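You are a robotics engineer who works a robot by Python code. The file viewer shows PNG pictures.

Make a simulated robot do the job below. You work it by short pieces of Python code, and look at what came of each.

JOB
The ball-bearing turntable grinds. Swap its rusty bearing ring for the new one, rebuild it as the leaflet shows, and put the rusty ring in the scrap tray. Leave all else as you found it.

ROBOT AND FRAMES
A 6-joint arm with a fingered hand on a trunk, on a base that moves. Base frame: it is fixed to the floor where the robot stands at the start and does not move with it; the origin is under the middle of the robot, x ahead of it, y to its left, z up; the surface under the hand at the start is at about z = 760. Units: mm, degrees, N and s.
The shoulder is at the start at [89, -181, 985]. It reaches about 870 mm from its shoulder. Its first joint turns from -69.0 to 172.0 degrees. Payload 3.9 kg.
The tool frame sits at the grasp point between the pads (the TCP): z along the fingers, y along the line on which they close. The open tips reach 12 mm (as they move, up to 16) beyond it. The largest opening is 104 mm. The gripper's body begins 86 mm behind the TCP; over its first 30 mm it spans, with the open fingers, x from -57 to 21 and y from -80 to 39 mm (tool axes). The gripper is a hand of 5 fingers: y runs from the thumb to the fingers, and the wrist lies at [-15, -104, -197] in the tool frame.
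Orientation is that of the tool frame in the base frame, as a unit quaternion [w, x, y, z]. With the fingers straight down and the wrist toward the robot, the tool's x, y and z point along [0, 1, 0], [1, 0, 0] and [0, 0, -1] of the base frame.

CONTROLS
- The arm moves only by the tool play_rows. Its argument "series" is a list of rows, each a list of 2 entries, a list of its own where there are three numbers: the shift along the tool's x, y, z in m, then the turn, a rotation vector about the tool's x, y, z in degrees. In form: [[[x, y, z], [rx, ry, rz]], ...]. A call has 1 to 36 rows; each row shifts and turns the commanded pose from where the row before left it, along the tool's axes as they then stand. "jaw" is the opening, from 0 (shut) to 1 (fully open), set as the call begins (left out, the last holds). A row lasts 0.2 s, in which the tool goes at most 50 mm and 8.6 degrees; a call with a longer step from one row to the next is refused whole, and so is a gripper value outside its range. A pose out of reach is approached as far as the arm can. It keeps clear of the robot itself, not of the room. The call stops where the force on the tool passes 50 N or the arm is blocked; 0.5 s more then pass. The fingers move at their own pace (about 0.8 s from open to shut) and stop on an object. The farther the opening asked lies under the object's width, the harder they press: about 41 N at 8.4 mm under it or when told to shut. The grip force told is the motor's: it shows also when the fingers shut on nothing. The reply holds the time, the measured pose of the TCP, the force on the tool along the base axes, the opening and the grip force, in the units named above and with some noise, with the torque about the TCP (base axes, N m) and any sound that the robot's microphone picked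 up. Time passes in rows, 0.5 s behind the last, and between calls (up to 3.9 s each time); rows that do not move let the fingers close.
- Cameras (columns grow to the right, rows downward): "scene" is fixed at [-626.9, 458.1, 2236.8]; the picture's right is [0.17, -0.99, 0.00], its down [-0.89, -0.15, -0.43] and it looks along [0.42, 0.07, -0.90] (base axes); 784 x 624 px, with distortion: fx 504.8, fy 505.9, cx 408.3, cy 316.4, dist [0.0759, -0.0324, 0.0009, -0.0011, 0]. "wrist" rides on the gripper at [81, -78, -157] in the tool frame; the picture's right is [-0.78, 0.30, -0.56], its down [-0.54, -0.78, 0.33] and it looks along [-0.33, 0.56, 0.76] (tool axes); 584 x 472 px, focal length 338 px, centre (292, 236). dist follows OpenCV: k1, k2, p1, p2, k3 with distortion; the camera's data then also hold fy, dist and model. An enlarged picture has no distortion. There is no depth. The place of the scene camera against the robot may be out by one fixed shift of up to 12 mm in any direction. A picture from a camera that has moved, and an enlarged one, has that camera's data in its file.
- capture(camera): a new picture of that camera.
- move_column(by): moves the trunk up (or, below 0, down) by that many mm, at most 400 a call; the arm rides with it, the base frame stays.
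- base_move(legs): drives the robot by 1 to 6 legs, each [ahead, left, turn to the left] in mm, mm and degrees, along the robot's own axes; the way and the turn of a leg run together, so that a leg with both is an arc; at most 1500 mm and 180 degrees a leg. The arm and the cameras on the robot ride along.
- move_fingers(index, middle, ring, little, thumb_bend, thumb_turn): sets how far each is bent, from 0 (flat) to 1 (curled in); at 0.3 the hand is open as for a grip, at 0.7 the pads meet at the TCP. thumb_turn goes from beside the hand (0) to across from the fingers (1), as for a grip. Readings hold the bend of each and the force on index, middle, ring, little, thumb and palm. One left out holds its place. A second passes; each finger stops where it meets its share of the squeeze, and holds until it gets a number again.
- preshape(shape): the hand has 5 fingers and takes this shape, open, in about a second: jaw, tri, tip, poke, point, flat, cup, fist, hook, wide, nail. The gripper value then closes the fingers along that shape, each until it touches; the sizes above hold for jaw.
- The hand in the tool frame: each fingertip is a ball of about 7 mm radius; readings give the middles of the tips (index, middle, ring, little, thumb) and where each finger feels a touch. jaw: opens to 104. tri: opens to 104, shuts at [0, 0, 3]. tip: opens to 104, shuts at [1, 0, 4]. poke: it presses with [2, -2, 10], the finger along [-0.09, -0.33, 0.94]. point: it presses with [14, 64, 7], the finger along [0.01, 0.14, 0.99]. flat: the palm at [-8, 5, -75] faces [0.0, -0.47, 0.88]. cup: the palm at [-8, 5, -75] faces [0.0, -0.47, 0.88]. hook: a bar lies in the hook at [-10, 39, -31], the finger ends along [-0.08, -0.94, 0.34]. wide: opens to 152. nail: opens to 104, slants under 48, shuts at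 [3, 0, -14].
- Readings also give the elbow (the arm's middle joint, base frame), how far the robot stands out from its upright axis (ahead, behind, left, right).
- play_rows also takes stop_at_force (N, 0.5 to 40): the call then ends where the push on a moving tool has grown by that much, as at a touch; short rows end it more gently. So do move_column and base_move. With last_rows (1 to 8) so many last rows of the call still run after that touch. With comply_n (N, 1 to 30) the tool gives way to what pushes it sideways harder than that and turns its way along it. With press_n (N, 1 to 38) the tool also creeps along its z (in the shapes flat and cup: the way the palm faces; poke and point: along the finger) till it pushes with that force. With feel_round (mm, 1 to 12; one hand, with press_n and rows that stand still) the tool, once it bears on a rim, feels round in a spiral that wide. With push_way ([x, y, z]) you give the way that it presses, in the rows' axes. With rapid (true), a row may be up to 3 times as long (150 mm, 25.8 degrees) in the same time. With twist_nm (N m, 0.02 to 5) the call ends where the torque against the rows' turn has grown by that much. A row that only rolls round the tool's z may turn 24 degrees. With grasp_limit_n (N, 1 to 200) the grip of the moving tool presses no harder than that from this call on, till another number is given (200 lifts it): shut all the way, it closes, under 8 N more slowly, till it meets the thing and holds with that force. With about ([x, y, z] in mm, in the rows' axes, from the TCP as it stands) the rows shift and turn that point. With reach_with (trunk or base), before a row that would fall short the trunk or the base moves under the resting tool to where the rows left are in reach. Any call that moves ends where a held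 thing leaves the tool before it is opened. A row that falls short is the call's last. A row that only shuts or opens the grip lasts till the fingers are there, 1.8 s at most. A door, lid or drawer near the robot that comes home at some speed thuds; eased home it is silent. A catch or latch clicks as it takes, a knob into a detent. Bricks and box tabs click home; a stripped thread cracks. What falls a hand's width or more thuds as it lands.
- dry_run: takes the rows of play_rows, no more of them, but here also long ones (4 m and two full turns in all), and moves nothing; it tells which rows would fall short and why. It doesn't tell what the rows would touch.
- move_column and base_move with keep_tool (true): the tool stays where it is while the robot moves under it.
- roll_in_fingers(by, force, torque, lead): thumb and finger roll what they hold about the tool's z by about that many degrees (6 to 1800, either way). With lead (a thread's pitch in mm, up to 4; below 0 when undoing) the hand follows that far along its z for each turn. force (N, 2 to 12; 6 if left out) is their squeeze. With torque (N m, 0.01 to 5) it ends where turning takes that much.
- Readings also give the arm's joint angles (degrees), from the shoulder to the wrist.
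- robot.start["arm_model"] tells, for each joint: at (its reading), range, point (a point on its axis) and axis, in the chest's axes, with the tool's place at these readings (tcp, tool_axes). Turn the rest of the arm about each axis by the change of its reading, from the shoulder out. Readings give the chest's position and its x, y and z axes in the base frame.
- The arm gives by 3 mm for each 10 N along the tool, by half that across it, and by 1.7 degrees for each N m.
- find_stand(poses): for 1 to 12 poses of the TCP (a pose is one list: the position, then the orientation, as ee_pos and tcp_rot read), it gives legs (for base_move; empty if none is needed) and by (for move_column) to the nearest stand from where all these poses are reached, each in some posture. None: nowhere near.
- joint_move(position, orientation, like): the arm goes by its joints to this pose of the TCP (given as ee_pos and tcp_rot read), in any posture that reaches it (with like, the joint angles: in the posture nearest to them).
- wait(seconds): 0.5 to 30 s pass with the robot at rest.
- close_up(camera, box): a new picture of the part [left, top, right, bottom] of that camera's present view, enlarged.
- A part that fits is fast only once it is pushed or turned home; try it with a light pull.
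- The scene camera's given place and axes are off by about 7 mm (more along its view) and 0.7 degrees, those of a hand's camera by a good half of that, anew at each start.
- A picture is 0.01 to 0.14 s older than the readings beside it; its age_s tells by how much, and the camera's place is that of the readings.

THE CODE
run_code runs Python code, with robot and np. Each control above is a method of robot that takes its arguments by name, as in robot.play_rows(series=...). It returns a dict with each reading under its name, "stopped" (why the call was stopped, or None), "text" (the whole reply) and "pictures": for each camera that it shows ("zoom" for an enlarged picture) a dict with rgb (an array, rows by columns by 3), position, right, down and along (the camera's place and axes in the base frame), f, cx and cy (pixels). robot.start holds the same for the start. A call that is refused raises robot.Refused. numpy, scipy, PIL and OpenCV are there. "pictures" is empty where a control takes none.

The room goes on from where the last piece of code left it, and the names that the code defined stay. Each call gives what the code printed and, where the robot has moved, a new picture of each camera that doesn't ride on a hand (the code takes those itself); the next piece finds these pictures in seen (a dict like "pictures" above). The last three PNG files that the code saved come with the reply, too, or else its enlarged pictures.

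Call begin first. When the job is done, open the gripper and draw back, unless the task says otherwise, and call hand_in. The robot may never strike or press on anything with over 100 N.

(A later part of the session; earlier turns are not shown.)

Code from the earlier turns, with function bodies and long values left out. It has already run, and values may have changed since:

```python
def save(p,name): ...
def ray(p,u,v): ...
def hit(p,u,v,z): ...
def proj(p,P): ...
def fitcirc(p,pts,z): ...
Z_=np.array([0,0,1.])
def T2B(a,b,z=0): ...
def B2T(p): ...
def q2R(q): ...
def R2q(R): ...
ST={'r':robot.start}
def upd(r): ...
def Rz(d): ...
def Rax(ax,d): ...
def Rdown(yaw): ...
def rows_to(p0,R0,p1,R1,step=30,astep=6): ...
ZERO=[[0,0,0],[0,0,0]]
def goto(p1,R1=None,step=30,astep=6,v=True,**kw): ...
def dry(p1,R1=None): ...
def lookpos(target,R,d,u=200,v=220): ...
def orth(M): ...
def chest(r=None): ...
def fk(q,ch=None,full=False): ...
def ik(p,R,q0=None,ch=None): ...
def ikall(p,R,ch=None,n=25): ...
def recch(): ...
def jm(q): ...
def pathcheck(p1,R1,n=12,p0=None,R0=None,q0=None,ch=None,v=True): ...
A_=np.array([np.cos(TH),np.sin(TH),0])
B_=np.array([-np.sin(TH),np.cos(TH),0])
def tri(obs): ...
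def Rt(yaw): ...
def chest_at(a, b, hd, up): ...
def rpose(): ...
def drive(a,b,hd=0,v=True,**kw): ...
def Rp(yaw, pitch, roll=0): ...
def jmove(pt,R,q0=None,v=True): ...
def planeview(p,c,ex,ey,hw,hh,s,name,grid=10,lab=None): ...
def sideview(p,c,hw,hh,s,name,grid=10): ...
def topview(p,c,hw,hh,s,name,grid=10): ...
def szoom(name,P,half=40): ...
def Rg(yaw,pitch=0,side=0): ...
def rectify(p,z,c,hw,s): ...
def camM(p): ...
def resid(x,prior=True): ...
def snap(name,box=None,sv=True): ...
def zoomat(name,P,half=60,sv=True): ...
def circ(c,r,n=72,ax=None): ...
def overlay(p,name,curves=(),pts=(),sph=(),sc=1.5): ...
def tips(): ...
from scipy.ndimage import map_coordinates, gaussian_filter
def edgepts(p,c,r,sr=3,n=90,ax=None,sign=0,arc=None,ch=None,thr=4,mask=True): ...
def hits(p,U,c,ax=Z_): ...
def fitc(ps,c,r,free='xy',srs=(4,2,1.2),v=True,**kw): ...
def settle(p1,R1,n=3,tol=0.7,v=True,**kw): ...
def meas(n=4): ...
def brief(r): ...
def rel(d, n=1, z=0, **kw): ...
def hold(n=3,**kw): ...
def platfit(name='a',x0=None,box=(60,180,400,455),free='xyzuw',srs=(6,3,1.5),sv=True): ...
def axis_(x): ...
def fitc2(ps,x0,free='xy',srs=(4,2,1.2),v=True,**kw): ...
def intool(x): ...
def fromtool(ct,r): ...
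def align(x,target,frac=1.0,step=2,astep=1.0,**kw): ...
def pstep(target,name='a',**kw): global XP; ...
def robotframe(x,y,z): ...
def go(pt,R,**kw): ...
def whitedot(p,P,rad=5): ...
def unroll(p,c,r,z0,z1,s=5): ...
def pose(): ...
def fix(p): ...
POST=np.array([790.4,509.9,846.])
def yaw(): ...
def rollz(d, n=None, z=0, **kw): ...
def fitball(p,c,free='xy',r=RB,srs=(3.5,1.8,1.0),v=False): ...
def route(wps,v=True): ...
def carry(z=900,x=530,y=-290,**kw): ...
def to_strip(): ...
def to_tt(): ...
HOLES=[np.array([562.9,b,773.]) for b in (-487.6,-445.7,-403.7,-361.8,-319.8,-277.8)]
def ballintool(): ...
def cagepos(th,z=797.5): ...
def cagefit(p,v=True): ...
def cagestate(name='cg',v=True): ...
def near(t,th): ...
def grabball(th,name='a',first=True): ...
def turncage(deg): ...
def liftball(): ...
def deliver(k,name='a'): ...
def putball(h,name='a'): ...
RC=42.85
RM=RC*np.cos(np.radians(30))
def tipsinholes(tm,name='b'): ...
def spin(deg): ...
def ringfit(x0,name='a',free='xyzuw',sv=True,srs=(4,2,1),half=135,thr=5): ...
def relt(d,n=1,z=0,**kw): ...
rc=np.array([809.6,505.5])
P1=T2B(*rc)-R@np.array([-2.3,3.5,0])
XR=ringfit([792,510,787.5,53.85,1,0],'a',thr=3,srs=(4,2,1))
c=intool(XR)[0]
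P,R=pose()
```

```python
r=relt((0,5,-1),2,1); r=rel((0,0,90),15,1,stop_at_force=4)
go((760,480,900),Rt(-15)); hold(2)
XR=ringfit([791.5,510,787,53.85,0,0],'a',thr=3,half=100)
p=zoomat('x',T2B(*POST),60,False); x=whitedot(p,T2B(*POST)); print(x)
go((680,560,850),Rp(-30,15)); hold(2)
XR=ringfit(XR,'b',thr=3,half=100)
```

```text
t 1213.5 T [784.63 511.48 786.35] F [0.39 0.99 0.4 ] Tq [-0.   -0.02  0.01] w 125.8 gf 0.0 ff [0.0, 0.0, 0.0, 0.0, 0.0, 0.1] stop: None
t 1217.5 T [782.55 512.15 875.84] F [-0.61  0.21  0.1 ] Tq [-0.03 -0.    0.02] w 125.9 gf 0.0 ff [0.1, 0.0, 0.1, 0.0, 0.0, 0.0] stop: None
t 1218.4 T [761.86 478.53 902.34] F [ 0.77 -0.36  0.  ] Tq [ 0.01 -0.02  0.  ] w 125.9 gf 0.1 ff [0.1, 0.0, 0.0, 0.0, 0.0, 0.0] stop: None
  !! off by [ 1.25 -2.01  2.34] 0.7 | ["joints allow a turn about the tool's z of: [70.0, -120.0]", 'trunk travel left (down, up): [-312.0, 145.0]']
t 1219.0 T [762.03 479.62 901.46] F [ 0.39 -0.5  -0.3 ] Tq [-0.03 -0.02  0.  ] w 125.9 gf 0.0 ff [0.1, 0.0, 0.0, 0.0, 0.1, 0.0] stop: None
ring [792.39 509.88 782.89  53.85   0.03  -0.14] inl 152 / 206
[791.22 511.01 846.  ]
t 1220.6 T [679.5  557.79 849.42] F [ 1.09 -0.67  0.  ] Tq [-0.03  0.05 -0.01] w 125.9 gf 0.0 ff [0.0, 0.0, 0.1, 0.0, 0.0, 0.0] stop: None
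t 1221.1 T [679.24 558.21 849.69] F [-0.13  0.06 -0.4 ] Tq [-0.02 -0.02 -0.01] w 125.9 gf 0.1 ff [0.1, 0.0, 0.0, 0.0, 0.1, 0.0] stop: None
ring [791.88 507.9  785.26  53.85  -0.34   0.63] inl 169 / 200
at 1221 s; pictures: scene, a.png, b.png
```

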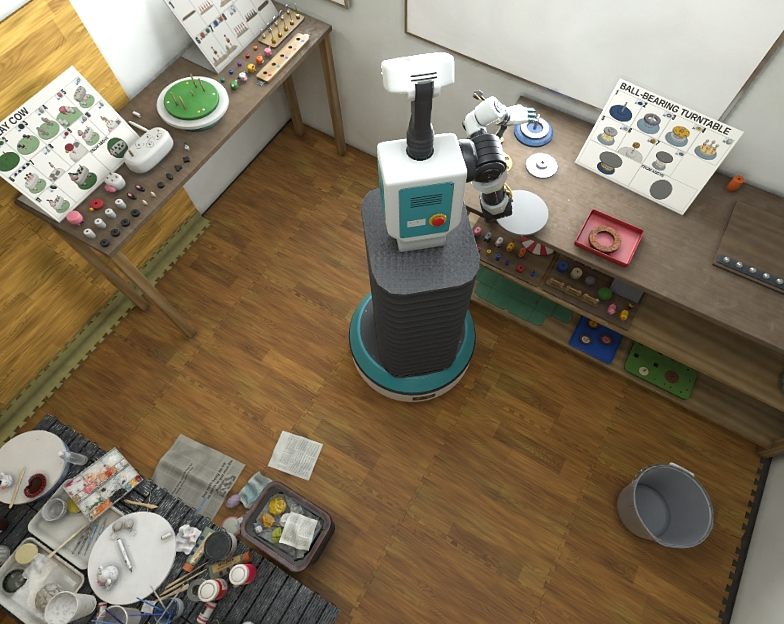

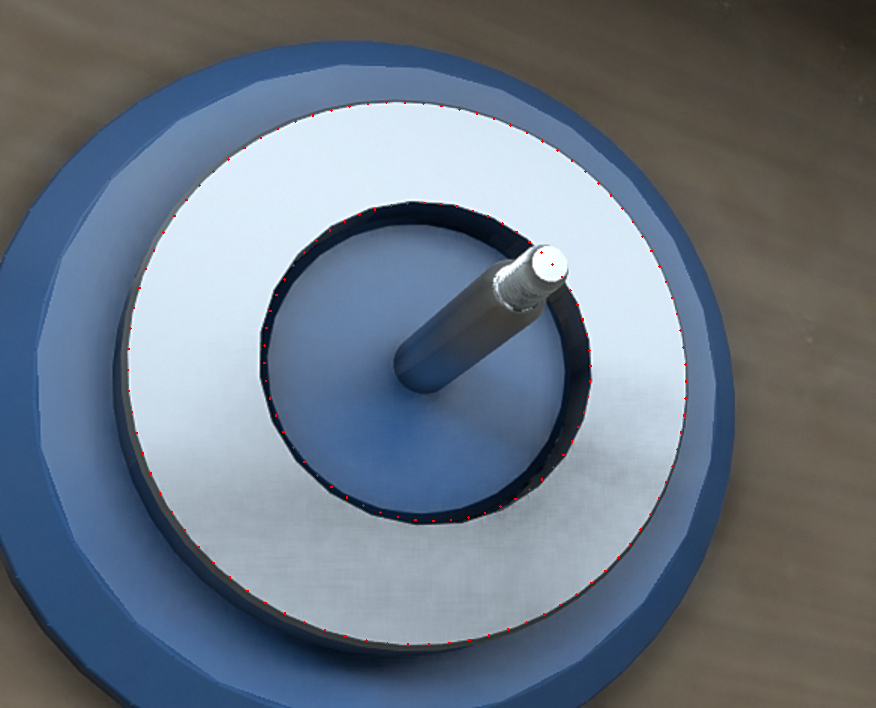

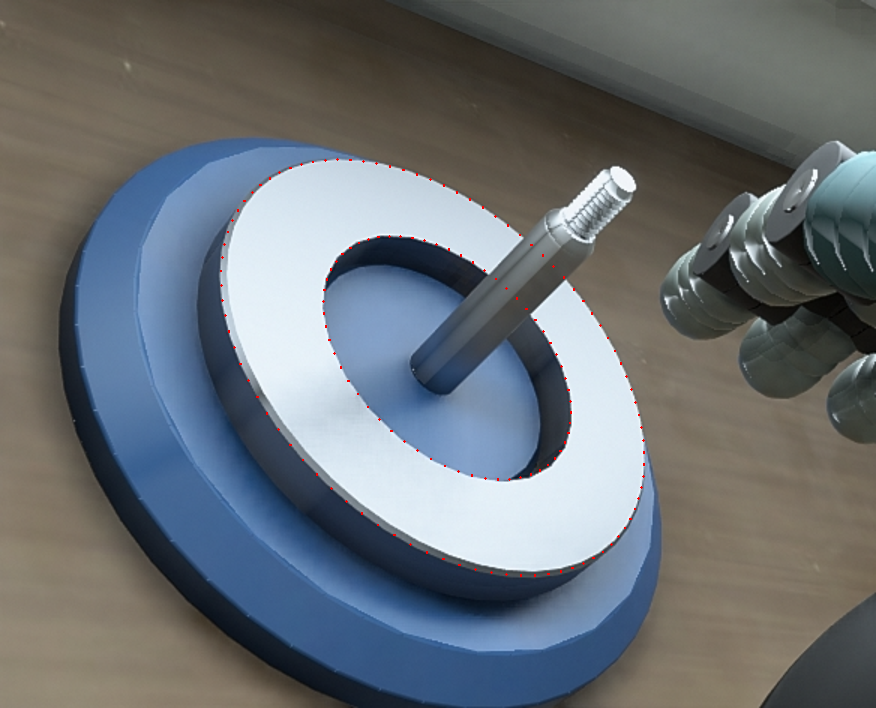

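```python
POST[:2]=(791.4,510.4)
go((660,560,890),Rt(0),v=False); r=upd(robot.preshape(shape='tri')); r=hold(4,jaw=0.4,grasp_limit_n=10)
drive(20,620,30); drive(38,620,30)
CAGE=np.array([585.5,568.5])
go((*CAGE,880),Rt(10),v=False); go((*CAGE,815),Rt(10),step=8); hold(2)
p=zoomat('x',T2B(*CAGE,766),150,False)
xc=fitc2(p,[*CAGE,764,55.6,0,0],'xyz',(5,3,1.5,1),sign=-1,thr=6,arc=(70,290)); xh=fitc2(p,[*xc[:2],xc[2]+12.8,6.7,0,0],'xyr',(2,1,.7),sign=1,thr=6)
overlay(p,'a',[circ(T2B(*xc[:3]),55.6),circ(T2B(*xh[:3]),xh[3])]); print(B2T(pose()[0]),ST['r']['joint angles'])
```

```text
t 1226.6 T [660.13 560.87 888.06] F [0.59 0.42 0.  ] Tq [-0.01 -0.    0.  ] w 41.6 gf 0.1 ff [0.1, 0.0, 0.1, 0.0, 0.1, 0.0] stop: None
robot [ 20.96 617.83  30.1 ] tcpT [613.65 453.42 888.9 ] stop None t 1228.7
robot [ 36.7  619.83  30.1 ] tcpT [633.62 456.08 888.9 ] stop None t 1230.0
t 1233.7 T [585.59 568.83 812.82] F [0.6  0.11 0.3 ] Tq [ 0.    0.   -0.01] w 41.6 gf 0.0 ff [0.1, 0.0, 0.1, 0.1, 0.0, 0.1] stop: None
t 1234.1 T [585.09 569.73 811.89] F [-0.44  0.05  0.2 ] Tq [ 0.01 -0.01 -0.01] w 41.6 gf 0.1 ff [0.0, 0.0, 0.0, 0.0, 0.0, 0.0] stop: None
fit [585.16 569.8  762.92  55.6    0.     0.  ] n [68] inl 63 med px 0.11
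fit [585.51 569.48 775.72   6.52   0.     0.  ] n [90] inl 90 med px 0.01
[585.09 569.73 811.89] [4.6, 13.8, 0.0, 116.3, -0.5, -83.1, 24.0]
at 1234 s; pictures: scene, a.png
```

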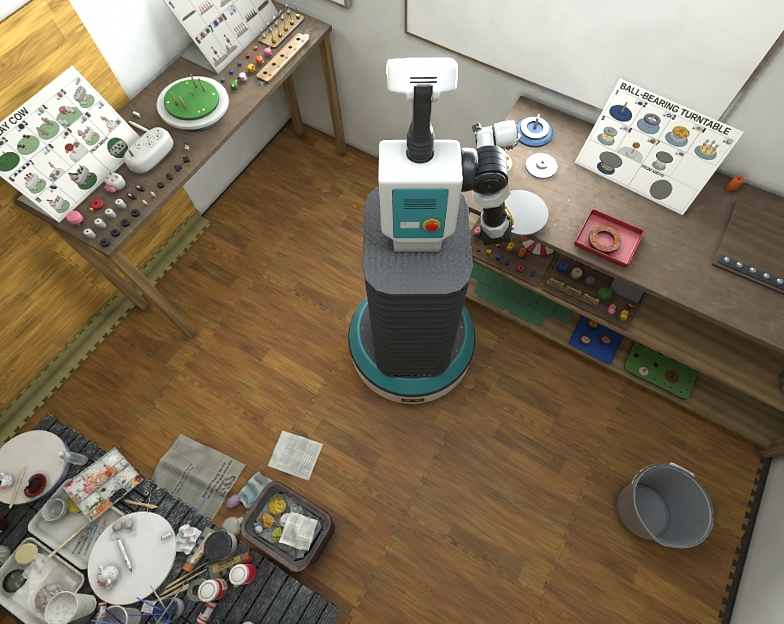

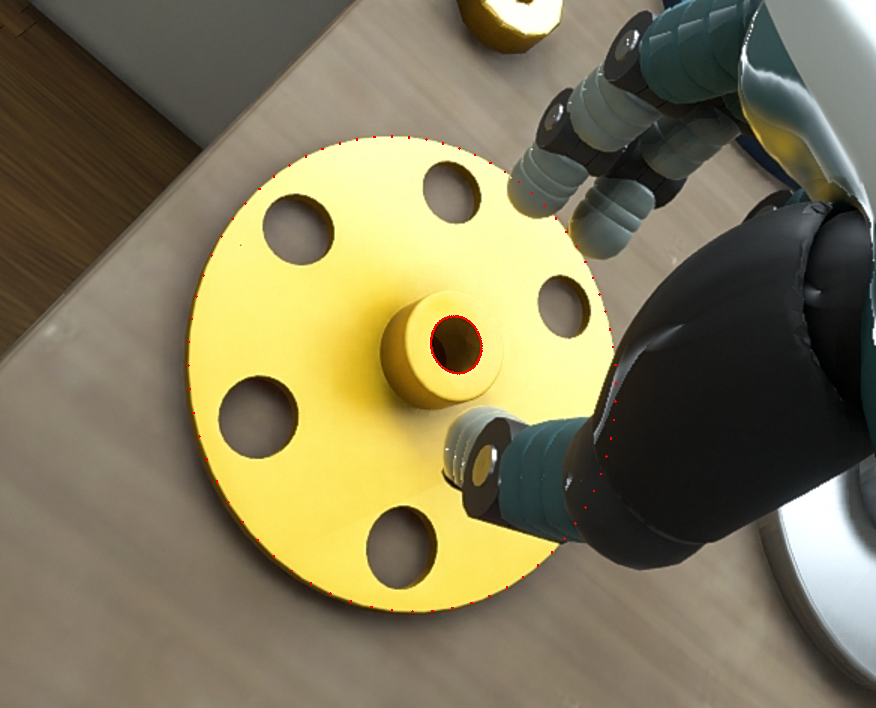

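```python
P=pose()[0]; r=rel((0.7,0,785-P[2]),7,1); P=pose()[0]; r=rel((0,0,777.6-P[2]),7,2,stop_at_force=2.5)
r=hold(6,jaw=0.0,grasp_limit_n=11); print(r.get('touch'))
r=rel((0,0,20),5,2)
def cageintool(name='a',z0=None):
    P,R=pose(); c=B2T(P+R@np.array([0,-1.5,13.7])); p=zoomat('x',T2B(*c),150,False)
    x=fitc2(p,[*c,55.6,0,0],'xyzuw',(5,3,1.5,1),sign=-1,thr=6,arc=(60,400),n=140,v=False); ax=axis_(x)
    top=B2T(T2B(*x[:3])+ax*13.3); xh=fitc2(p,[*top,6.52,x[4],x[5]],'xy',(2,1,.7),sign=1,thr=6,v=False)
    overlay(p,name,[circ(T2B(*x[:3]),55.6,90,ax),circ(T2B(*xh[:3]),6.52,30,ax)])
    print('cage',x,'hole-top diff',xh[:2]-top[:2]); return x
XC=cageintool(); ct=intool(XC); print(ct[0],ct[1]*57.3)
```

```text
t 1235.9 T [586.49 567.91 785.87] F [-0.38 -0.13  0.6 ] Tq [ 0.05  0.02 -0.03] w 41.6 gf 0.0 ff [0.1, 0.0, 0.1, 0.0, 0.1, 0.0] stop: None
t 1237.9 T [586.12 569.73 778.1 ] F [-0.99  0.39  0.  ] Tq [ 0.03  0.01 -0.01] w 41.6 gf 0.0 ff [0.0, 0.1, 0.1, 0.0, 0.0, 0.0] stop: None
t 1240.5 T [586.11 569.76 778.02] F [ 1.38  0.6  -0.2 ] Tq [ 0.01 -0.02  0.03] w 18.6 gf 11.1 ff [4.6, 4.8, 0.1, 0.0, 9.9, 0.0] stop: None
[[5.7, 11.1, 4.5], [-5.7, 10.9, 4.1], None, None, [-0.7, -11.7, 2.2]]
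t 1242.0 T [586.64 569.01 797.32] F [-0.31 -0.32 -0.6 ] Tq [ 0.03 -0.03 -0.04] w 18.0 gf 10.8 ff [4.7, 4.7, 0.1, 0.0, 9.6, 0.1] stop: None
cage [586.67 569.22 782.63  55.6    1.09  -0.56] hole-top diff [ 0.04 -0.13]
[ 0.17  0.02 14.7 ] [ -0.6    1.14 -57.29]
at 1242 s; pictures: scene, a.png
```

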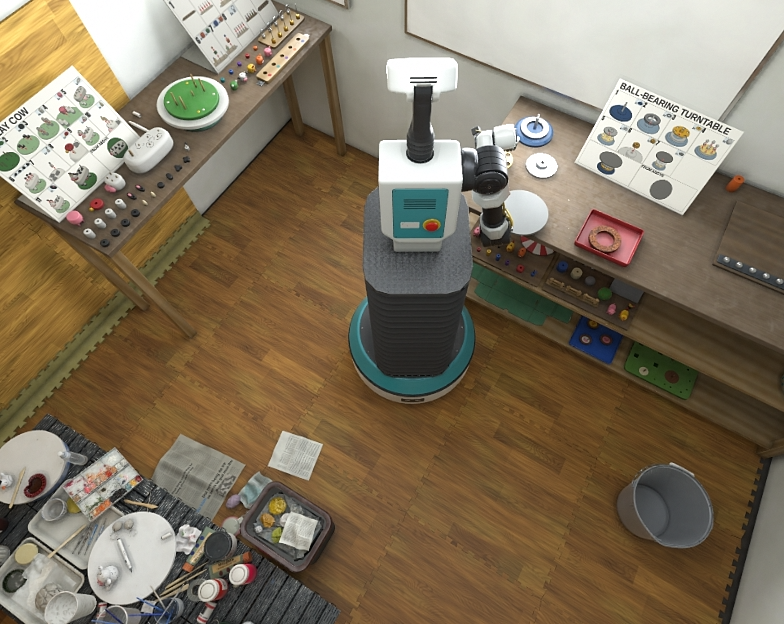

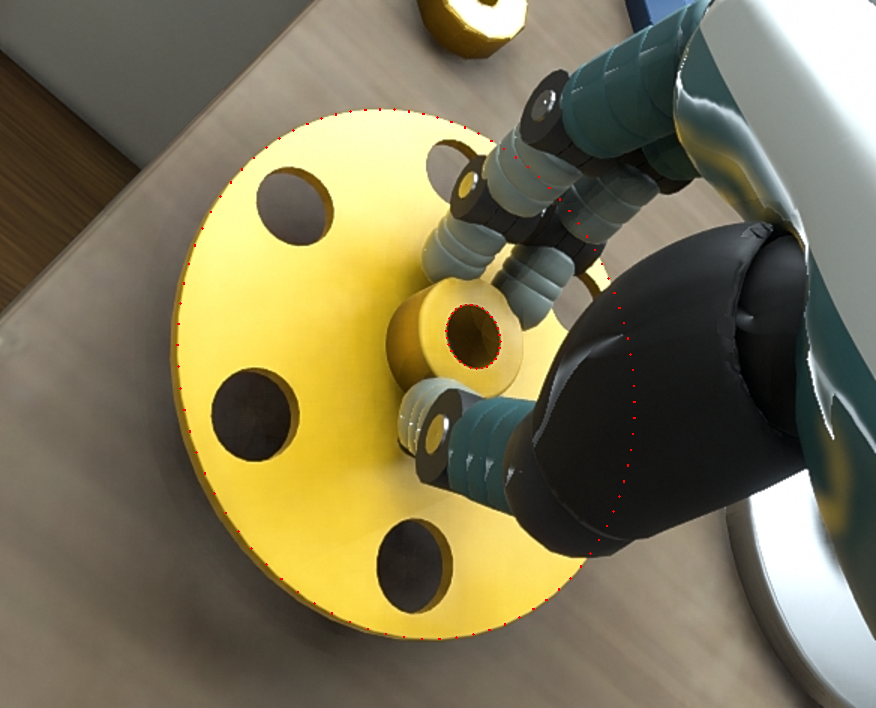

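```python
go((*CAGE,895),Rt(12),step=15,v=False); go((POST[0],POST[1],892),Rt(22),step=15,astep=3); hold(2)
XC=cageintool(); align(XC,[POST[0],POST[1],857],step=4)
XC=cageintool()
def basefit(name='b',v=True):
    p=zoomat('x',T2B(POST[0],POST[1],775),150,False)
    xb=fitc2(p,[POST[0],POST[1],760,74.8,0,0],'xy',(3,2,1),arc=(-50,50),sign=1,ch=(1,0,0),v=v)
    overlay(p,name,[circ(T2B(*xb[:3]),74.8),circ(T2B(*xb[:2],776.5),64.5)]); return xb
xb=basefit(); print(XC[:2]-xb[:2],XC[:2]-POST[:2])
```

```text
t 1248.0 T [791.72 511.03 891.2 ] F [ 0.11 -0.6  -1.4 ] Tq [-0.04  0.02 -0.01] w 18.6 gf 10.7 ff [5.3, 5.6, 0.0, 0.1, 10.3, 0.1] stop: None
t 1248.5 T [791.73 510.99 891.3 ] F [ 0.32  1.18 -0.6 ] Tq [-0.    0.01  0.01] w 18.7 gf 10.4 ff [5.4, 5.7, 0.0, 0.1, 10.3, 0.0] stop: None
cage [791.3  510.97 876.79  55.6    1.14  -1.82] hole-top diff [ 0.15 -0.16]
t 1250.2 T [791.07 511.88 872.14] F [ 0.79  0.17 -0.6 ] Tq [0.   0.02 0.  ] w 19.2 gf 11.4 ff [5.3, 6.2, 0.0, 0.1, 10.4, 0.0] stop: None
   mean F [ 0.07  0.   -0.56]
cage [790.6  511.48 857.84  55.6   -1.78   0.9 ] hole-top diff [ 0.15 -0.13]
fit [790.87 510.95 760.    74.8    0.     0.  ] n [74] inl 74 med px 0.1
[-0.27  0.52] [-0.8   1.08]
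at 1250 s; pictures: scene, a.png, b.png
```

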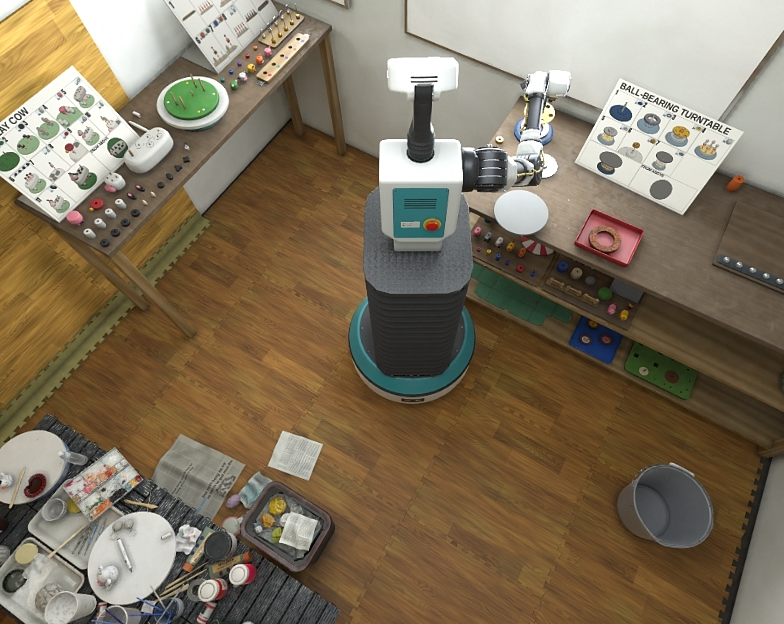

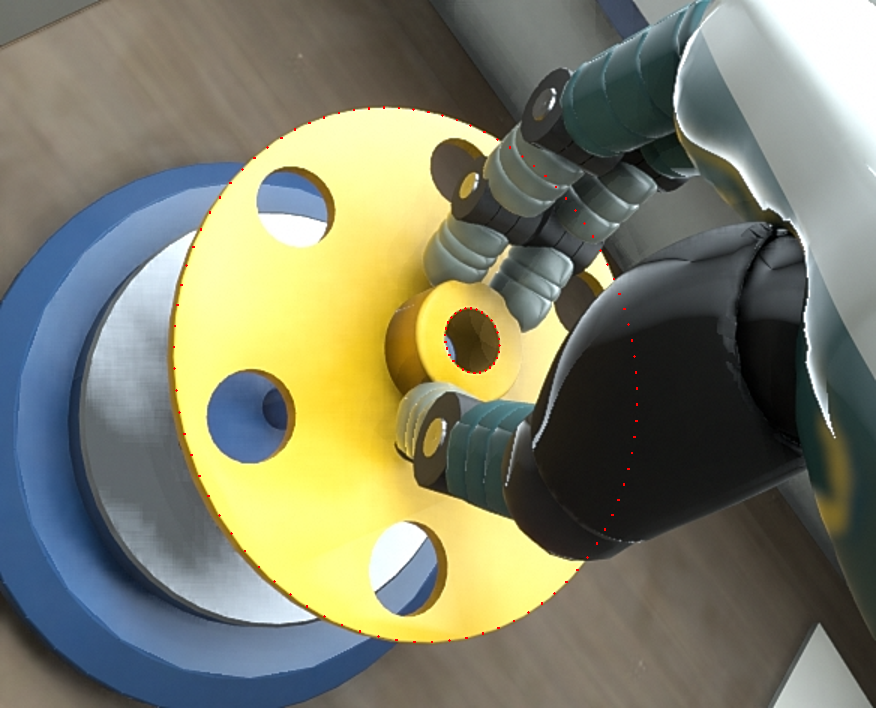

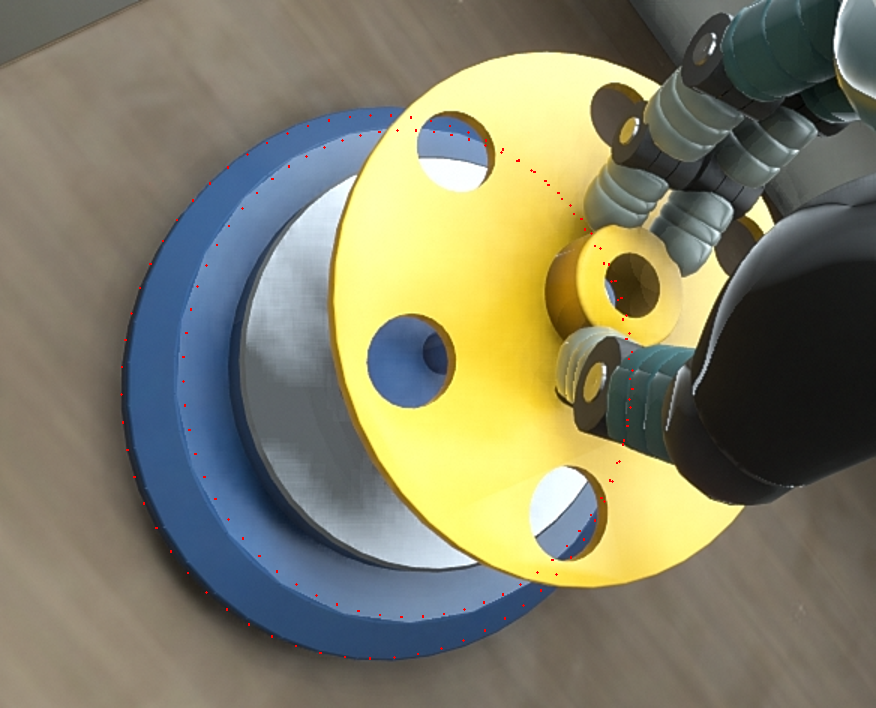

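```python
r=rel((0.3,-0.5,-20),14,1,stop_at_force=3); XC=cageintool('a')
if not r['stopped']:
    r=rel((0,0,-38),26,1,stop_at_force=3.5); XC=cageintool('b')
if not r['stopped']:
    r=rel((0,0,-11),16,0,stop_at_force=3); XC=cageintool('b')
```

```text
t 1253.4 T [791.62 510.19 851.68] F [ 0.3  -0.53  0.1 ] Tq [-0.    0.03 -0.03] w 18.8 gf 11.0 ff [4.7, 4.6, 0.0, 0.0, 9.3, 0.0] stop: None
cage [791.47 509.87 837.15  55.6   -0.94   0.79] hole-top diff [ 0.13 -0.12]
t 1259.0 T [791.66 511.38 813.44] F [-0.12 -0.26 -0.2 ] Tq [ 0.01 -0.01 -0.01] w 18.1 gf 10.9 ff [5.3, 5.1, 0.0, 0.0, 9.7, 0.0] stop: None
cage [791.61 510.31 798.55  55.6   -0.44   1.38] hole-top diff [ 0.09 -0.15]
t 1262.8 T [792.5  512.13 806.15] F [-0.08 -0.67  1.7 ] Tq [ 0.01 -0.02  0.03] w 19.0 gf 10.9 ff [6.2, 6.2, 0.0, 0.1, 10.3, 0.0] stop: stopped in row 16: the force on the tool changed by as much as was asked; the commanded pose now lies on the row's line, as far along as the tool got
cage [791.84 511.59 791.62  55.6   -0.2    0.04] hole-top diff [ 0.13 -0.17]
at 1263 s; pictures: scene, a.png, b.png
```

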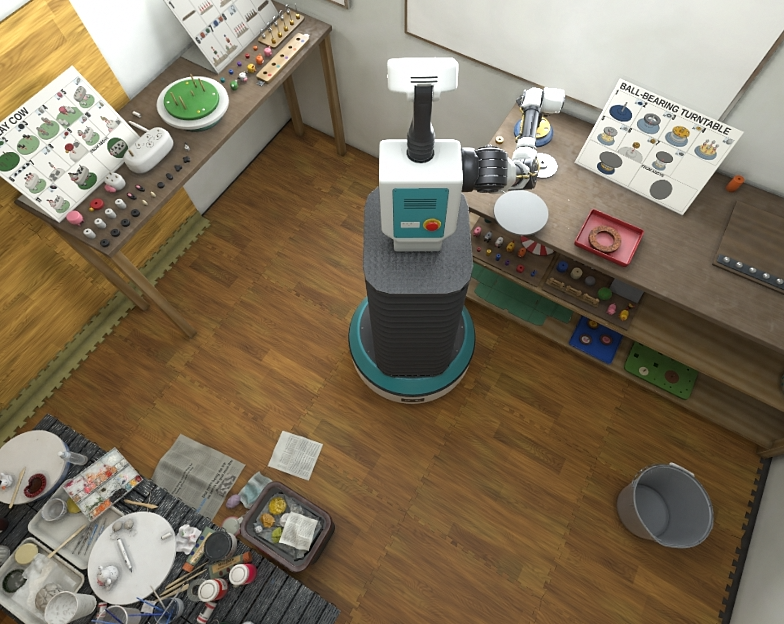

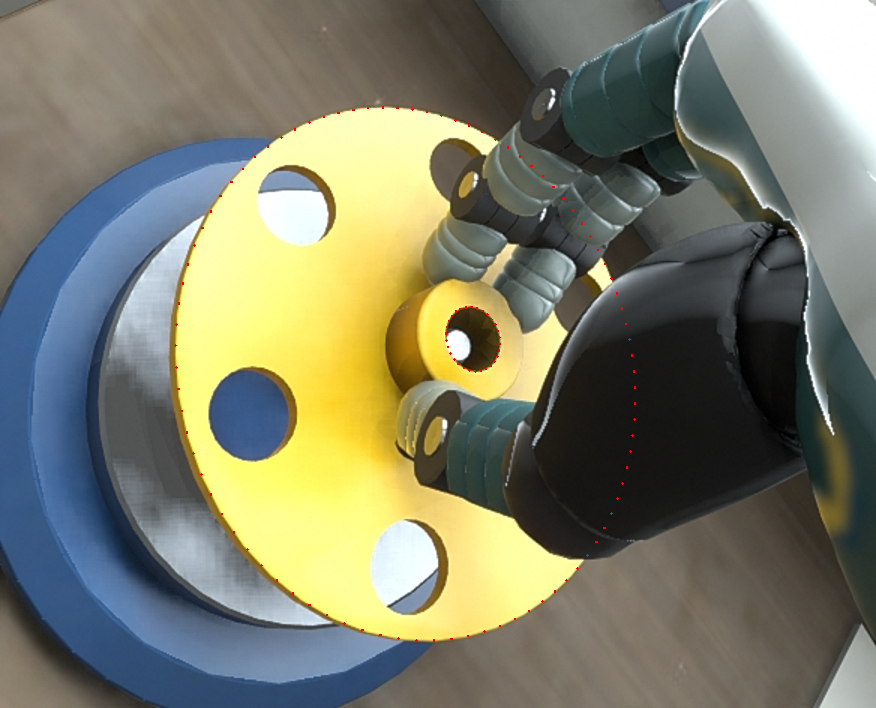

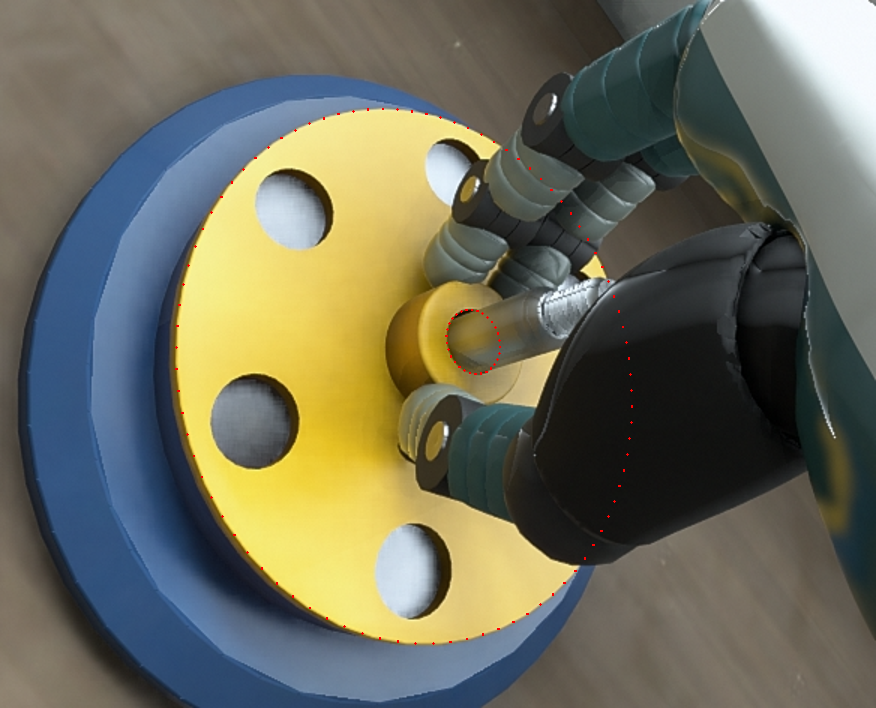

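```python
r=hold(5,jaw=0.4); r=rel((0,0,85),17,1,stop_at_force=3)
r=upd(robot.preshape(shape='tip')); r=hold(4,jaw=0.3,grasp_limit_n=5)
def cagestate2(empt,name='cg',v=True,sv=True):
    p=zoomat('x',T2B(POST[0],POST[1],795),150,False); xc=cagefit(p,False)
    im=np.asarray(p['rgb']).astype(float); Y=gaussian_filter(im[...,0]-im[...,2],0.7); G_=gaussian_filter(im[...,0],0.7)
    ds=np.arange(-14,14.1,0.5); sc=[]
    def cc(t): return np.array([xc[0]+RC*np.cos(np.radians(t)),xc[1]+RC*np.sin(np.radians(t)),xc[2]])
    for d in ds:
        s=[]
        for t in empt:
            g=lambda I_,r_: map_coordinates(I_,proj(p,circ(T2B(*cc(t+d)),r_,36))[:,::-1].T-.5,order=1,mode='nearest')
            s.append(np.mean(np.clip(np.maximum(g(Y,9.1)-g(Y,7.9),g(G_,9.1)-g(G_,7.9)),0,40)))
        sc.append(np.mean(s))
    sc=np.array(sc); d=float(np.average(ds,weights=np.clip(sc-0.93*sc.max(),0,None)))
    if sv: overlay(p,name,[circ(T2B(*xc[:3]),55.6)]+[circ(T2B(*cc(t+d)),8.5,24) for t in empt],sc=1)
    if v: print('cage',xc[:3],'dtheta',round(d,1),'score',sc.max().round(1),np.median(sc).round(1))
    return xc,d,sc.max()
go((760,480,880),Rt(-10)); hold(2)
xc,d,s=cagestate2([-143,-83,-23,37,97,157],'a'); TH0=d
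```

```text
t 1264.7 T [791.5  512.08 805.64] F [ 0.35 -0.09 -0.1 ] Tq [-0.    0.01  0.  ] w 42.6 gf 0.0 ff [0.0, 0.0, 0.1, 0.0, 0.1, 0.0] stop: None
t 1268.6 T [790.01 511.23 890.19] F [-0.27  1.07 -0.4 ] Tq [-0.   -0.02 -0.02] w 42.6 gf 0.0 ff [0.0, 0.0, 0.0, 0.0, 0.1, 0.0] stop: None
t 1272.1 T [789.98 511.35 890.05] F [0.15 0.16 0.3 ] Tq [-0.01  0.01 -0.01] w 31.6 gf 0.0 ff [0.0, 0.0, 0.0, 0.0, 0.0, 0.0] stop: None
t 1273.6 T [761.13 478.99 880.63] F [ 0.32  0.01 -0.2 ] Tq [ 0.   -0.01  0.03] w 31.7 gf 0.1 ff [0.0, 0.0, 0.0, 0.1, 0.0, 0.0] stop: None
t 1274.0 T [761.11 479.22 880.29] F [-0.41 -0.04  0.3 ] Tq [-0.   -0.02  0.  ] w 31.7 gf 0.2 ff [0.1, 0.0, 0.2, 0.0, 0.1, 0.1] stop: None
cage [791.72 509.85 791.6 ] dtheta 0.3 score 39.6 7.0
at 1274 s; pictures: scene, a.png
```

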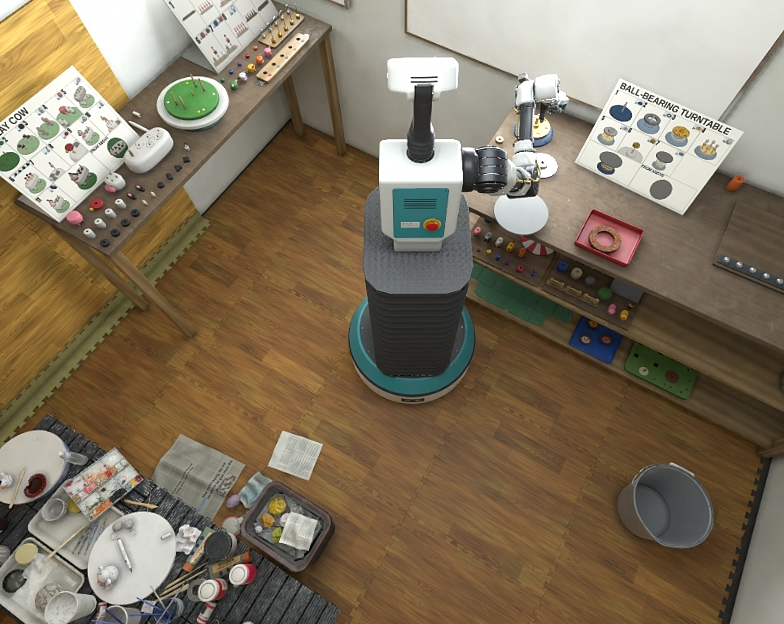

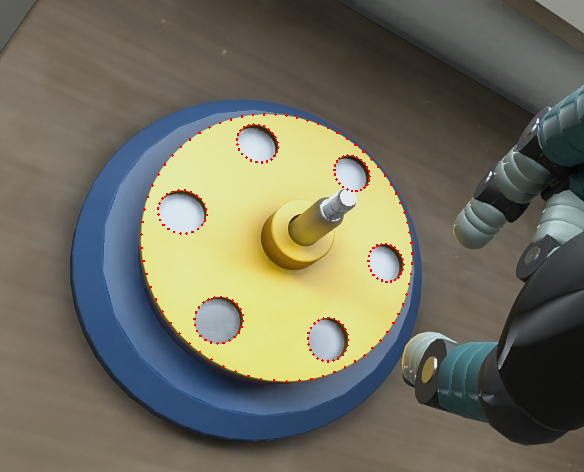

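```python
def pickstrip(k,name='a'):
    h=HOLES[k]; R=Rt(0)
    go((h[0],h[1],860),R,step=20,v=False,jaw=0.3); go((h[0],h[1],810),R,step=8,v=False,stop_at_force=4); upd(robot.play_rows(series=[ZERO]*2))
    p=zoomat('x',T2B(h[0],h[1],779),60,False); x,n=fitball(p,(h[0],h[1],778.6),'xy',r=9.8,srs=(2.5,1.5,1),v=True)
    c=(x[:2]+h[:2])/2 if (n>25 and np.linalg.norm(x[:2]-h[:2])<2.5) else h[:2]
    P,R=pose(); d=np.r_[c,0]-B2T(P+R@np.array([0,-0.4,0]))
    r=rel((d[0]*.8,d[1]*.8,793-P[2]),6,2,stop_at_force=3)
    P,R=pose(); d=np.r_[c,0]-B2T(P+R@np.array([0,-0.4,0]))
    dd=d[:2]*.7 if np.linalg.norm(d[:2])>1.2 else (0,0)
    r=rel((dd[0],dd[1],786.4-P[2]),6,2,stop_at_force=2.5)
    r=hold(6,jaw=0.0,grasp_limit_n=5); print(r.get('touch'))
    bt=ballintool()
    if bt is None or r['grip_width']<8 or abs(bt[0])>2.2: zoomat(name,pose()[0],70); raise RuntimeError('bad grip')
    liftball(); zoomat(name,pose()[0],70)
def putcage(th,empt,name='b'):
    c=cagepos(th); R=Rt(th+90)
    go((c[0],c[1],890),R,v=False,step=20,astep=4); go((c[0],c[1],828),R,step=8,stop_at_force=4,v=False); upd(robot.play_rows(series=[ZERO]*2))
    xc,d,s=cagestate2(empt,'cg',sv=False); t=th+d
    if s<18: raise RuntimeError('cage fit')
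    c=np.array([xc[0]+RC*np.cos(np.radians(t)),xc[1]+RC*np.sin(np.radians(t)),xc[2]])
    bt=ballintool()
    if bt is None: raise RuntimeError('no ball')
    P,R=pose(); d=c-B2T(P+R@bt); print('d',d)
    r=rel((d[0]*.8,d[1]*.8,812-P[2]),8,2,stop_at_force=3)
    xc,d_,s=cagestate2(empt,'cg',sv=False); t=th+d_; c=np.array([xc[0]+RC*np.cos(np.radians(t)),xc[1]+RC*np.sin(np.radians(t)),xc[2]])
    P,R=pose(); d=c-B2T(P+R@bt); print('d',d)
    if np.linalg.norm(d[:2])>0.9: r=rel((d[0]*.7,d[1]*.7,-1),2,2)
    r=rel((0,0,-11),18,0,stop_at_force=1.5)
    P,R=pose(); d=c-B2T(P+R@bt); print('final d',d)
    if P[2]>809.5 or np.linalg.norm(d[:2])>3.2: zoomat(name,P,90); raise RuntimeError('not seated')
    r=hold(5,jaw=0.3); r=rel((0,0,24),6,1)
    zoomat(name,T2B(POST[0],POST[1],795),150)
    p0,R0=pose(); go((p0@A_,p0@B_,885),R0,step=15,v=False)
    return t
carry(); to_strip(); pickstrip(5); carry(); to_tt()
t=putcage(-143,[-143,-83,-23,37,97,157]); print(t)
```

```text
robot [31.6  29.62  0.1 ] stop None t 1283.3 w 31.7 [0.0, 0.0, 0.0, 0.0, 0.0, 0.0]
ball [ 563.79 -277.09  778.6     9.8 ] inl 31 / 56
t 1289.0 T [ 563.04 -277.75  793.7 ] F [-0.78 -0.49 -0.2 ] Tq [ 0.02 -0.02  0.  ] w 31.7 gf 0.0 ff [0.1, 0.0, 0.1, 0.1, 0.1, 0.0] stop: None
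t 1290.8 T [ 561.83 -278.08  785.57] F [-0.57  0.11  1.  ] Tq [0.03 0.01 0.01] w 31.7 gf 0.0 ff [0.0, 0.0, 0.1, 0.1, 0.0, 0.0] stop: None
t 1292.8 T [ 563.15 -279.17  785.51] F [ 1.84 -0.41  3.  ] Tq [ 0.01 -0.02  0.03] w 13.9 gf 5.2 ff [6.2, 0.0, 0.0, 0.0, 4.9, 0.0] stop: None
[[-0.3, 13.7, 8.1], None, None, None, [0.1, -9.6, 5.2]]
t 1294.3 T [ 562.48 -277.71  809.51] F [ 0.53  0.61 -0.6 ] Tq [-0.02 -0.02  0.02] w 13.4 gf 4.3 ff [4.5, 0.0, 0.0, 0.1, 4.4, 0.0] stop: None
[[-0.1, 10.4, 5.1], None, None, None, [-0.9, -8.8, 4.4]]
robot [ 36.64 624.48  29.5 ] stop None t 1303.4 w 13.6 [4.4, 0.1, 0.0, 0.0, 4.3, 0.0]
cage [792.24 509.58 790.76] dtheta 0.2 score 37.7 6.3
d [ -1.25   0.5  -30.84]
t 1313.2 T [758.24 484.43 813.47] F [-0.28 -0.1  -0.1 ] Tq [ 0.    0.   -0.01] w 13.6 gf 5.4 ff [4.3, 0.1, 0.0, 0.1, 4.4, 0.0] stop: None
cage [791.09 510.66 792.18] dtheta 0.5 score 35.7 7.5
d [ -1.79   0.54 -15.74]
t 1314.1 T [756.23 484.82 810.92] F [-0.09 -0.03 -0.9 ] Tq [0.   0.   0.04] w 13.6 gf 4.4 ff [4.4, 0.0, 0.0, 0.1, 4.3, 0.0] stop: None
t 1317.5 T [755.58 484.65 804.98] F [0.12 0.26 0.4 ] Tq [-0.01  0.03  0.01] w 13.7 gf 5.3 ff [5.5, 0.1, 0.1, 0.0, 4.5, 0.0] stop: stopped in row 14: the force on the tool changed by as much as was asked; the commanded pose now lies on the row's line, as far along as the tool got
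final d [ 0.87  0.32 -7.24]
t 1319.5 T [755.62 484.59 804.76] F [0.28 0.42 1.  ] Tq [-0.    0.01  0.01] w 31.7 gf 0.1 ff [0.0, 0.0, 0.0, 0.0, 0.1, 0.0] stop: None
t 1321.0 T [755.73 484.99 829.27] F [0.3  0.64 0.5 ] Tq [-0.01  0.01  0.01] w 31.8 gf 0.0 ff [0.0, 0.1, 0.1, 0.1, 0.0, 0.0] stop: None
-142.5392012670491
at 1322 s; pictures: scene, a.png, b.png
```

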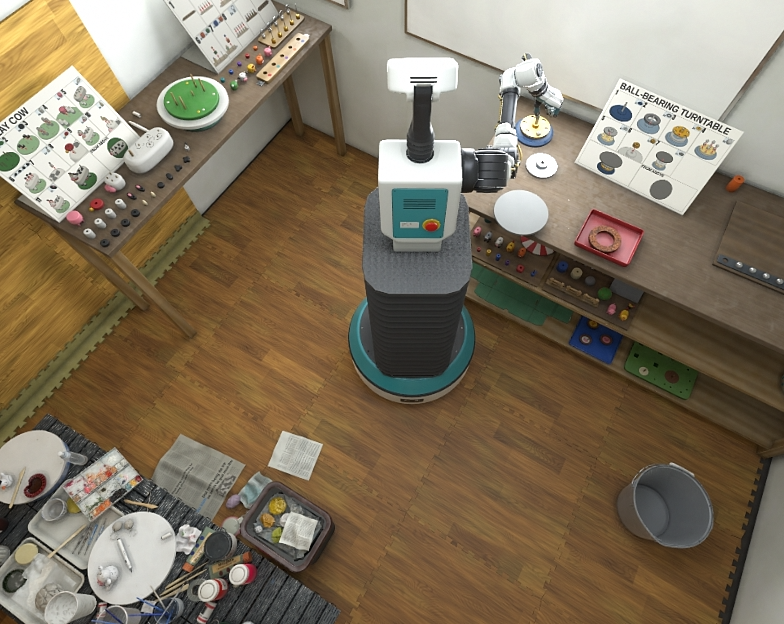

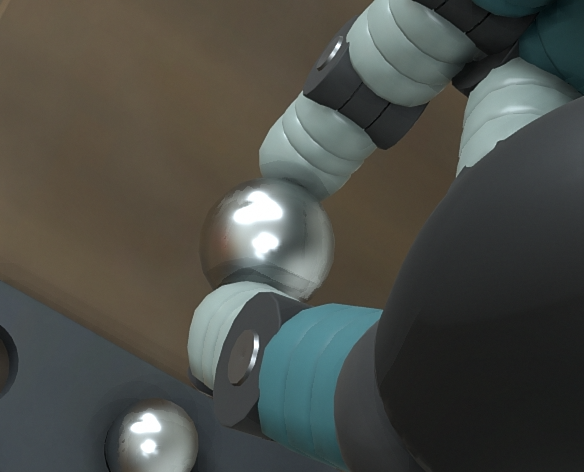

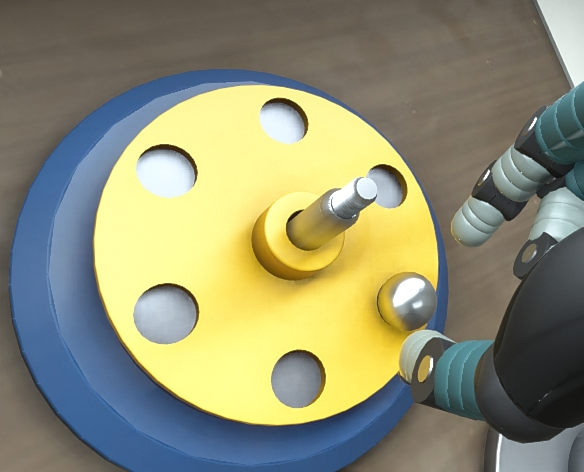

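```python
def turnback(t,empt):
    """t: present angle of the near hole (about -143); empt: offsets of the empty holes from it"""
    tm=t+90; c=np.array([POST[0]+RM*np.cos(np.radians(tm)),POST[1]+RM*np.sin(np.radians(tm))]); R=Rt(tm+90)
    go((*c,885),R,v=False,jaw=0.27); go((*c,824),R,step=8,stop_at_force=4,v=False); upd(robot.play_rows(series=[ZERO]*2))
    xc,d,s=cagestate2([t+e for e in empt],sv=False); tm+=d; t+=d
    if s<18: raise RuntimeError('cage fit')
    P,R0=pose(); R=Rt(tm+90); P1=T2B(xc[0]+RM*np.cos(np.radians(tm)),xc[1]+RM*np.sin(np.radians(tm)),xc[2]+15)-R@np.array([0,-0.7,0])
    r=upd(robot.play_rows(series=rows_to(P,R0,P1+Z_*8,R,6,3)+rows_to(P1+Z_*8,R,P1,R,2)+[ZERO]*2,stop_at_force=3)); brief(r)
    r=rel((0,0,-8),16,0,stop_at_force=1.5)
    if pose()[0][2]>802.5: zoomat('c',pose()[0],90); raise RuntimeError('tips not in')
    deg=(-143-60)-t-3.5; upd(robot.play_rows(series=[[[0,0,-0.0009],[0,0,0]]]))
    y0=yaw(); n=int(abs(deg)/3); r=upd(robot.play_rows(series=[[[0,0,0],[0,0,-deg/n]]]*n+[ZERO],about=[RM,-0.7,0],stop_at_force=5)); brief(r)
    t=t+(yaw()-y0)+3.5+60
    r=rel((0,0,26),6,1)
    e2=[e-60 for e in empt]
    xc,d,s=cagestate2([t+e for e in e2],'c'); t+=d
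    p0,R0=pose(); go((p0@A_,p0@B_,885),R0,step=15,v=False,jaw=0.3)
    return t,e2
EM=[60,120,180,240,300]
t,EM=turnback(t,EM); print(t,EM)
if abs(t+143)<15:
    carry(); to_strip(); pickstrip(4); carry(); to_tt()
    t=putcage(t,[t+e for e in EM]); EM=EM[1:]; print(t,EM)
```

```text
cage [791.58 510.38 790.29] dtheta 0.0 score 38.9 7.6
t 1331.7 T [813.   481.17 806.31] F [-0.54  0.34  0.6 ] Tq [ 0.02 -0.02  0.01] w 30.2 gf 0.1 ff [0.0, 0.1, 0.1, 0.1, 0.0, 0.2] stop: None
t 1335.7 T [813.12 479.73 800.51] F [-0.38  0.18  1.3 ] Tq [-0.01 -0.01  0.01] w 30.2 gf 0.1 ff [1.4, 0.1, 0.0, 0.1, 0.0, 0.0] stop: stopped in row 16: the force on the tool changed by as much as was asked; the commanded pose now lies on the row's line, as far along as the tool got
t 1341.3 T [773.29 476.67 800.39] F [ 0.51 -0.24  0.  ] Tq [-0.01 -0.    0.02] w 27.6 gf 0.1 ff [0.3, 0.0, 0.0, 0.0, 0.1, 0.0] stop: None
t 1343.5 T [774.89 476.85 826.15] F [ 0.33 -0.63  0.2 ] Tq [ 0.03 -0.03  0.03] w 27.6 gf 0.0 ff [0.0, 0.1, 0.0, 0.0, 0.1, 0.0] stop: None
cage [790.31 510.26 790.88] dtheta 1.1 score 38.8 7.4
-142.14490044813007 [0, 60, 120, 180, 240]
robot [29.6  6.3 -0.3] stop None t 1354.7 w 30.0 [0.0, 0.0, 0.0, 0.0, 0.0, 0.1]
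ball [ 562.91 -318.78  778.6     9.8 ] inl 25 / 55
t 1360.4 T [ 563.82 -319.15  792.32] F [ 0.05 -0.73  0.7 ] Tq [-0.01 -0.03  0.01] w 30.0 gf 0.1 ff [0.0, 0.0, 0.0, 0.1, 0.1, 0.0] stop: None
t 1362.2 T [ 564.28 -319.71  786.84] F [1.22 0.44 0.  ] Tq [-0.03  0.03 -0.03] w 30.0 gf 0.0 ff [0.1, 0.1, 0.1, 0.1, 0.1, 0.1] stop: None
t 1364.2 T [ 564.4  -319.86  786.97] F [ 1.26 -1.46  0.3 ] Tq [-0.02 -0.01  0.01] w 14.2 gf 4.7 ff [5.9, 0.0, 0.0, 0.0, 4.3, 0.0] stop: None
[[0.6, 7.7, 4.8], None, None, None, [-0.2, -10.8, 5.1]]
t 1365.7 T [ 564.84 -319.22  811.48] F [-0.4  -0.36  0.2 ] Tq [0.04 0.04 0.01] w 14.3 gf 4.6 ff [4.5, 0.0, 0.2, 0.0, 4.7, 0.0] stop: None
[[0.8, 6.3, 5.2], None, None, None, [0.3, -12.0, 4.7]]
robot [ 34.51 611.08  30.4 ] stop None t 1374.7 w 14.2 [4.2, 0.0, 0.0, 0.0, 4.1, 0.0]
cage [790.21 509.84 790.76] dtheta 0.1 score 36.0 7.5
d [ -0.19  -2.13 -31.06]
t 1384.7 T [758.27 484.63 811.17] F [0.37 0.45 0.1 ] Tq [-0.03  0.01 -0.01] w 14.2 gf 5.5 ff [4.1, 0.1, 0.1, 0.1, 4.1, 0.0] stop: None
cage [790.   512.05 790.44] dtheta 0.0 score 34.4 7.8
d [ -1.37  -0.91 -15.06]
t 1385.6 T [756.56 483.4  811.6 ] F [-0.16  0.15  0.2 ] Tq [0.02 0.02 0.04] w 14.2 gf 4.9 ff [4.2, 0.1, 0.0, 0.0, 4.2, 0.1] stop: None
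t 1388.2 T [755.97 483.27 806.25] F [-0.56 -0.52  1.2 ] Tq [-0.01 -0.03  0.01] w 14.2 gf 5.1 ff [4.5, 0.0, 0.0, 0.0, 4.4, 0.0] stop: stopped in row 11: the force on the tool changed by as much as was asked; the commanded pose now lies on the row's line, as far along as the tool got
final d [  0.92   0.45 -10.13]
t 1390.0 T [755.88 483.22 805.95] F [ 0.1  -0.28 -0.7 ] Tq [-0.    0.01 -0.02] w 30.1 gf 0.0 ff [0.0, 0.0, 0.0, 0.1, 0.1, 0.1] stop: None
t 1391.6 T [756.78 483.03 829.69] F [ 0.58 -0.43 -1.3 ] Tq [-0.    0.01  0.02] w 30.1 gf 0.1 ff [0.1, 0.0, 0.0, 0.0, 0.0, 0.1] stop: None
-142.13391551817085 [60, 120, 180, 240]
at 1393 s; pictures: scene, c.png, a.png, b.png
```

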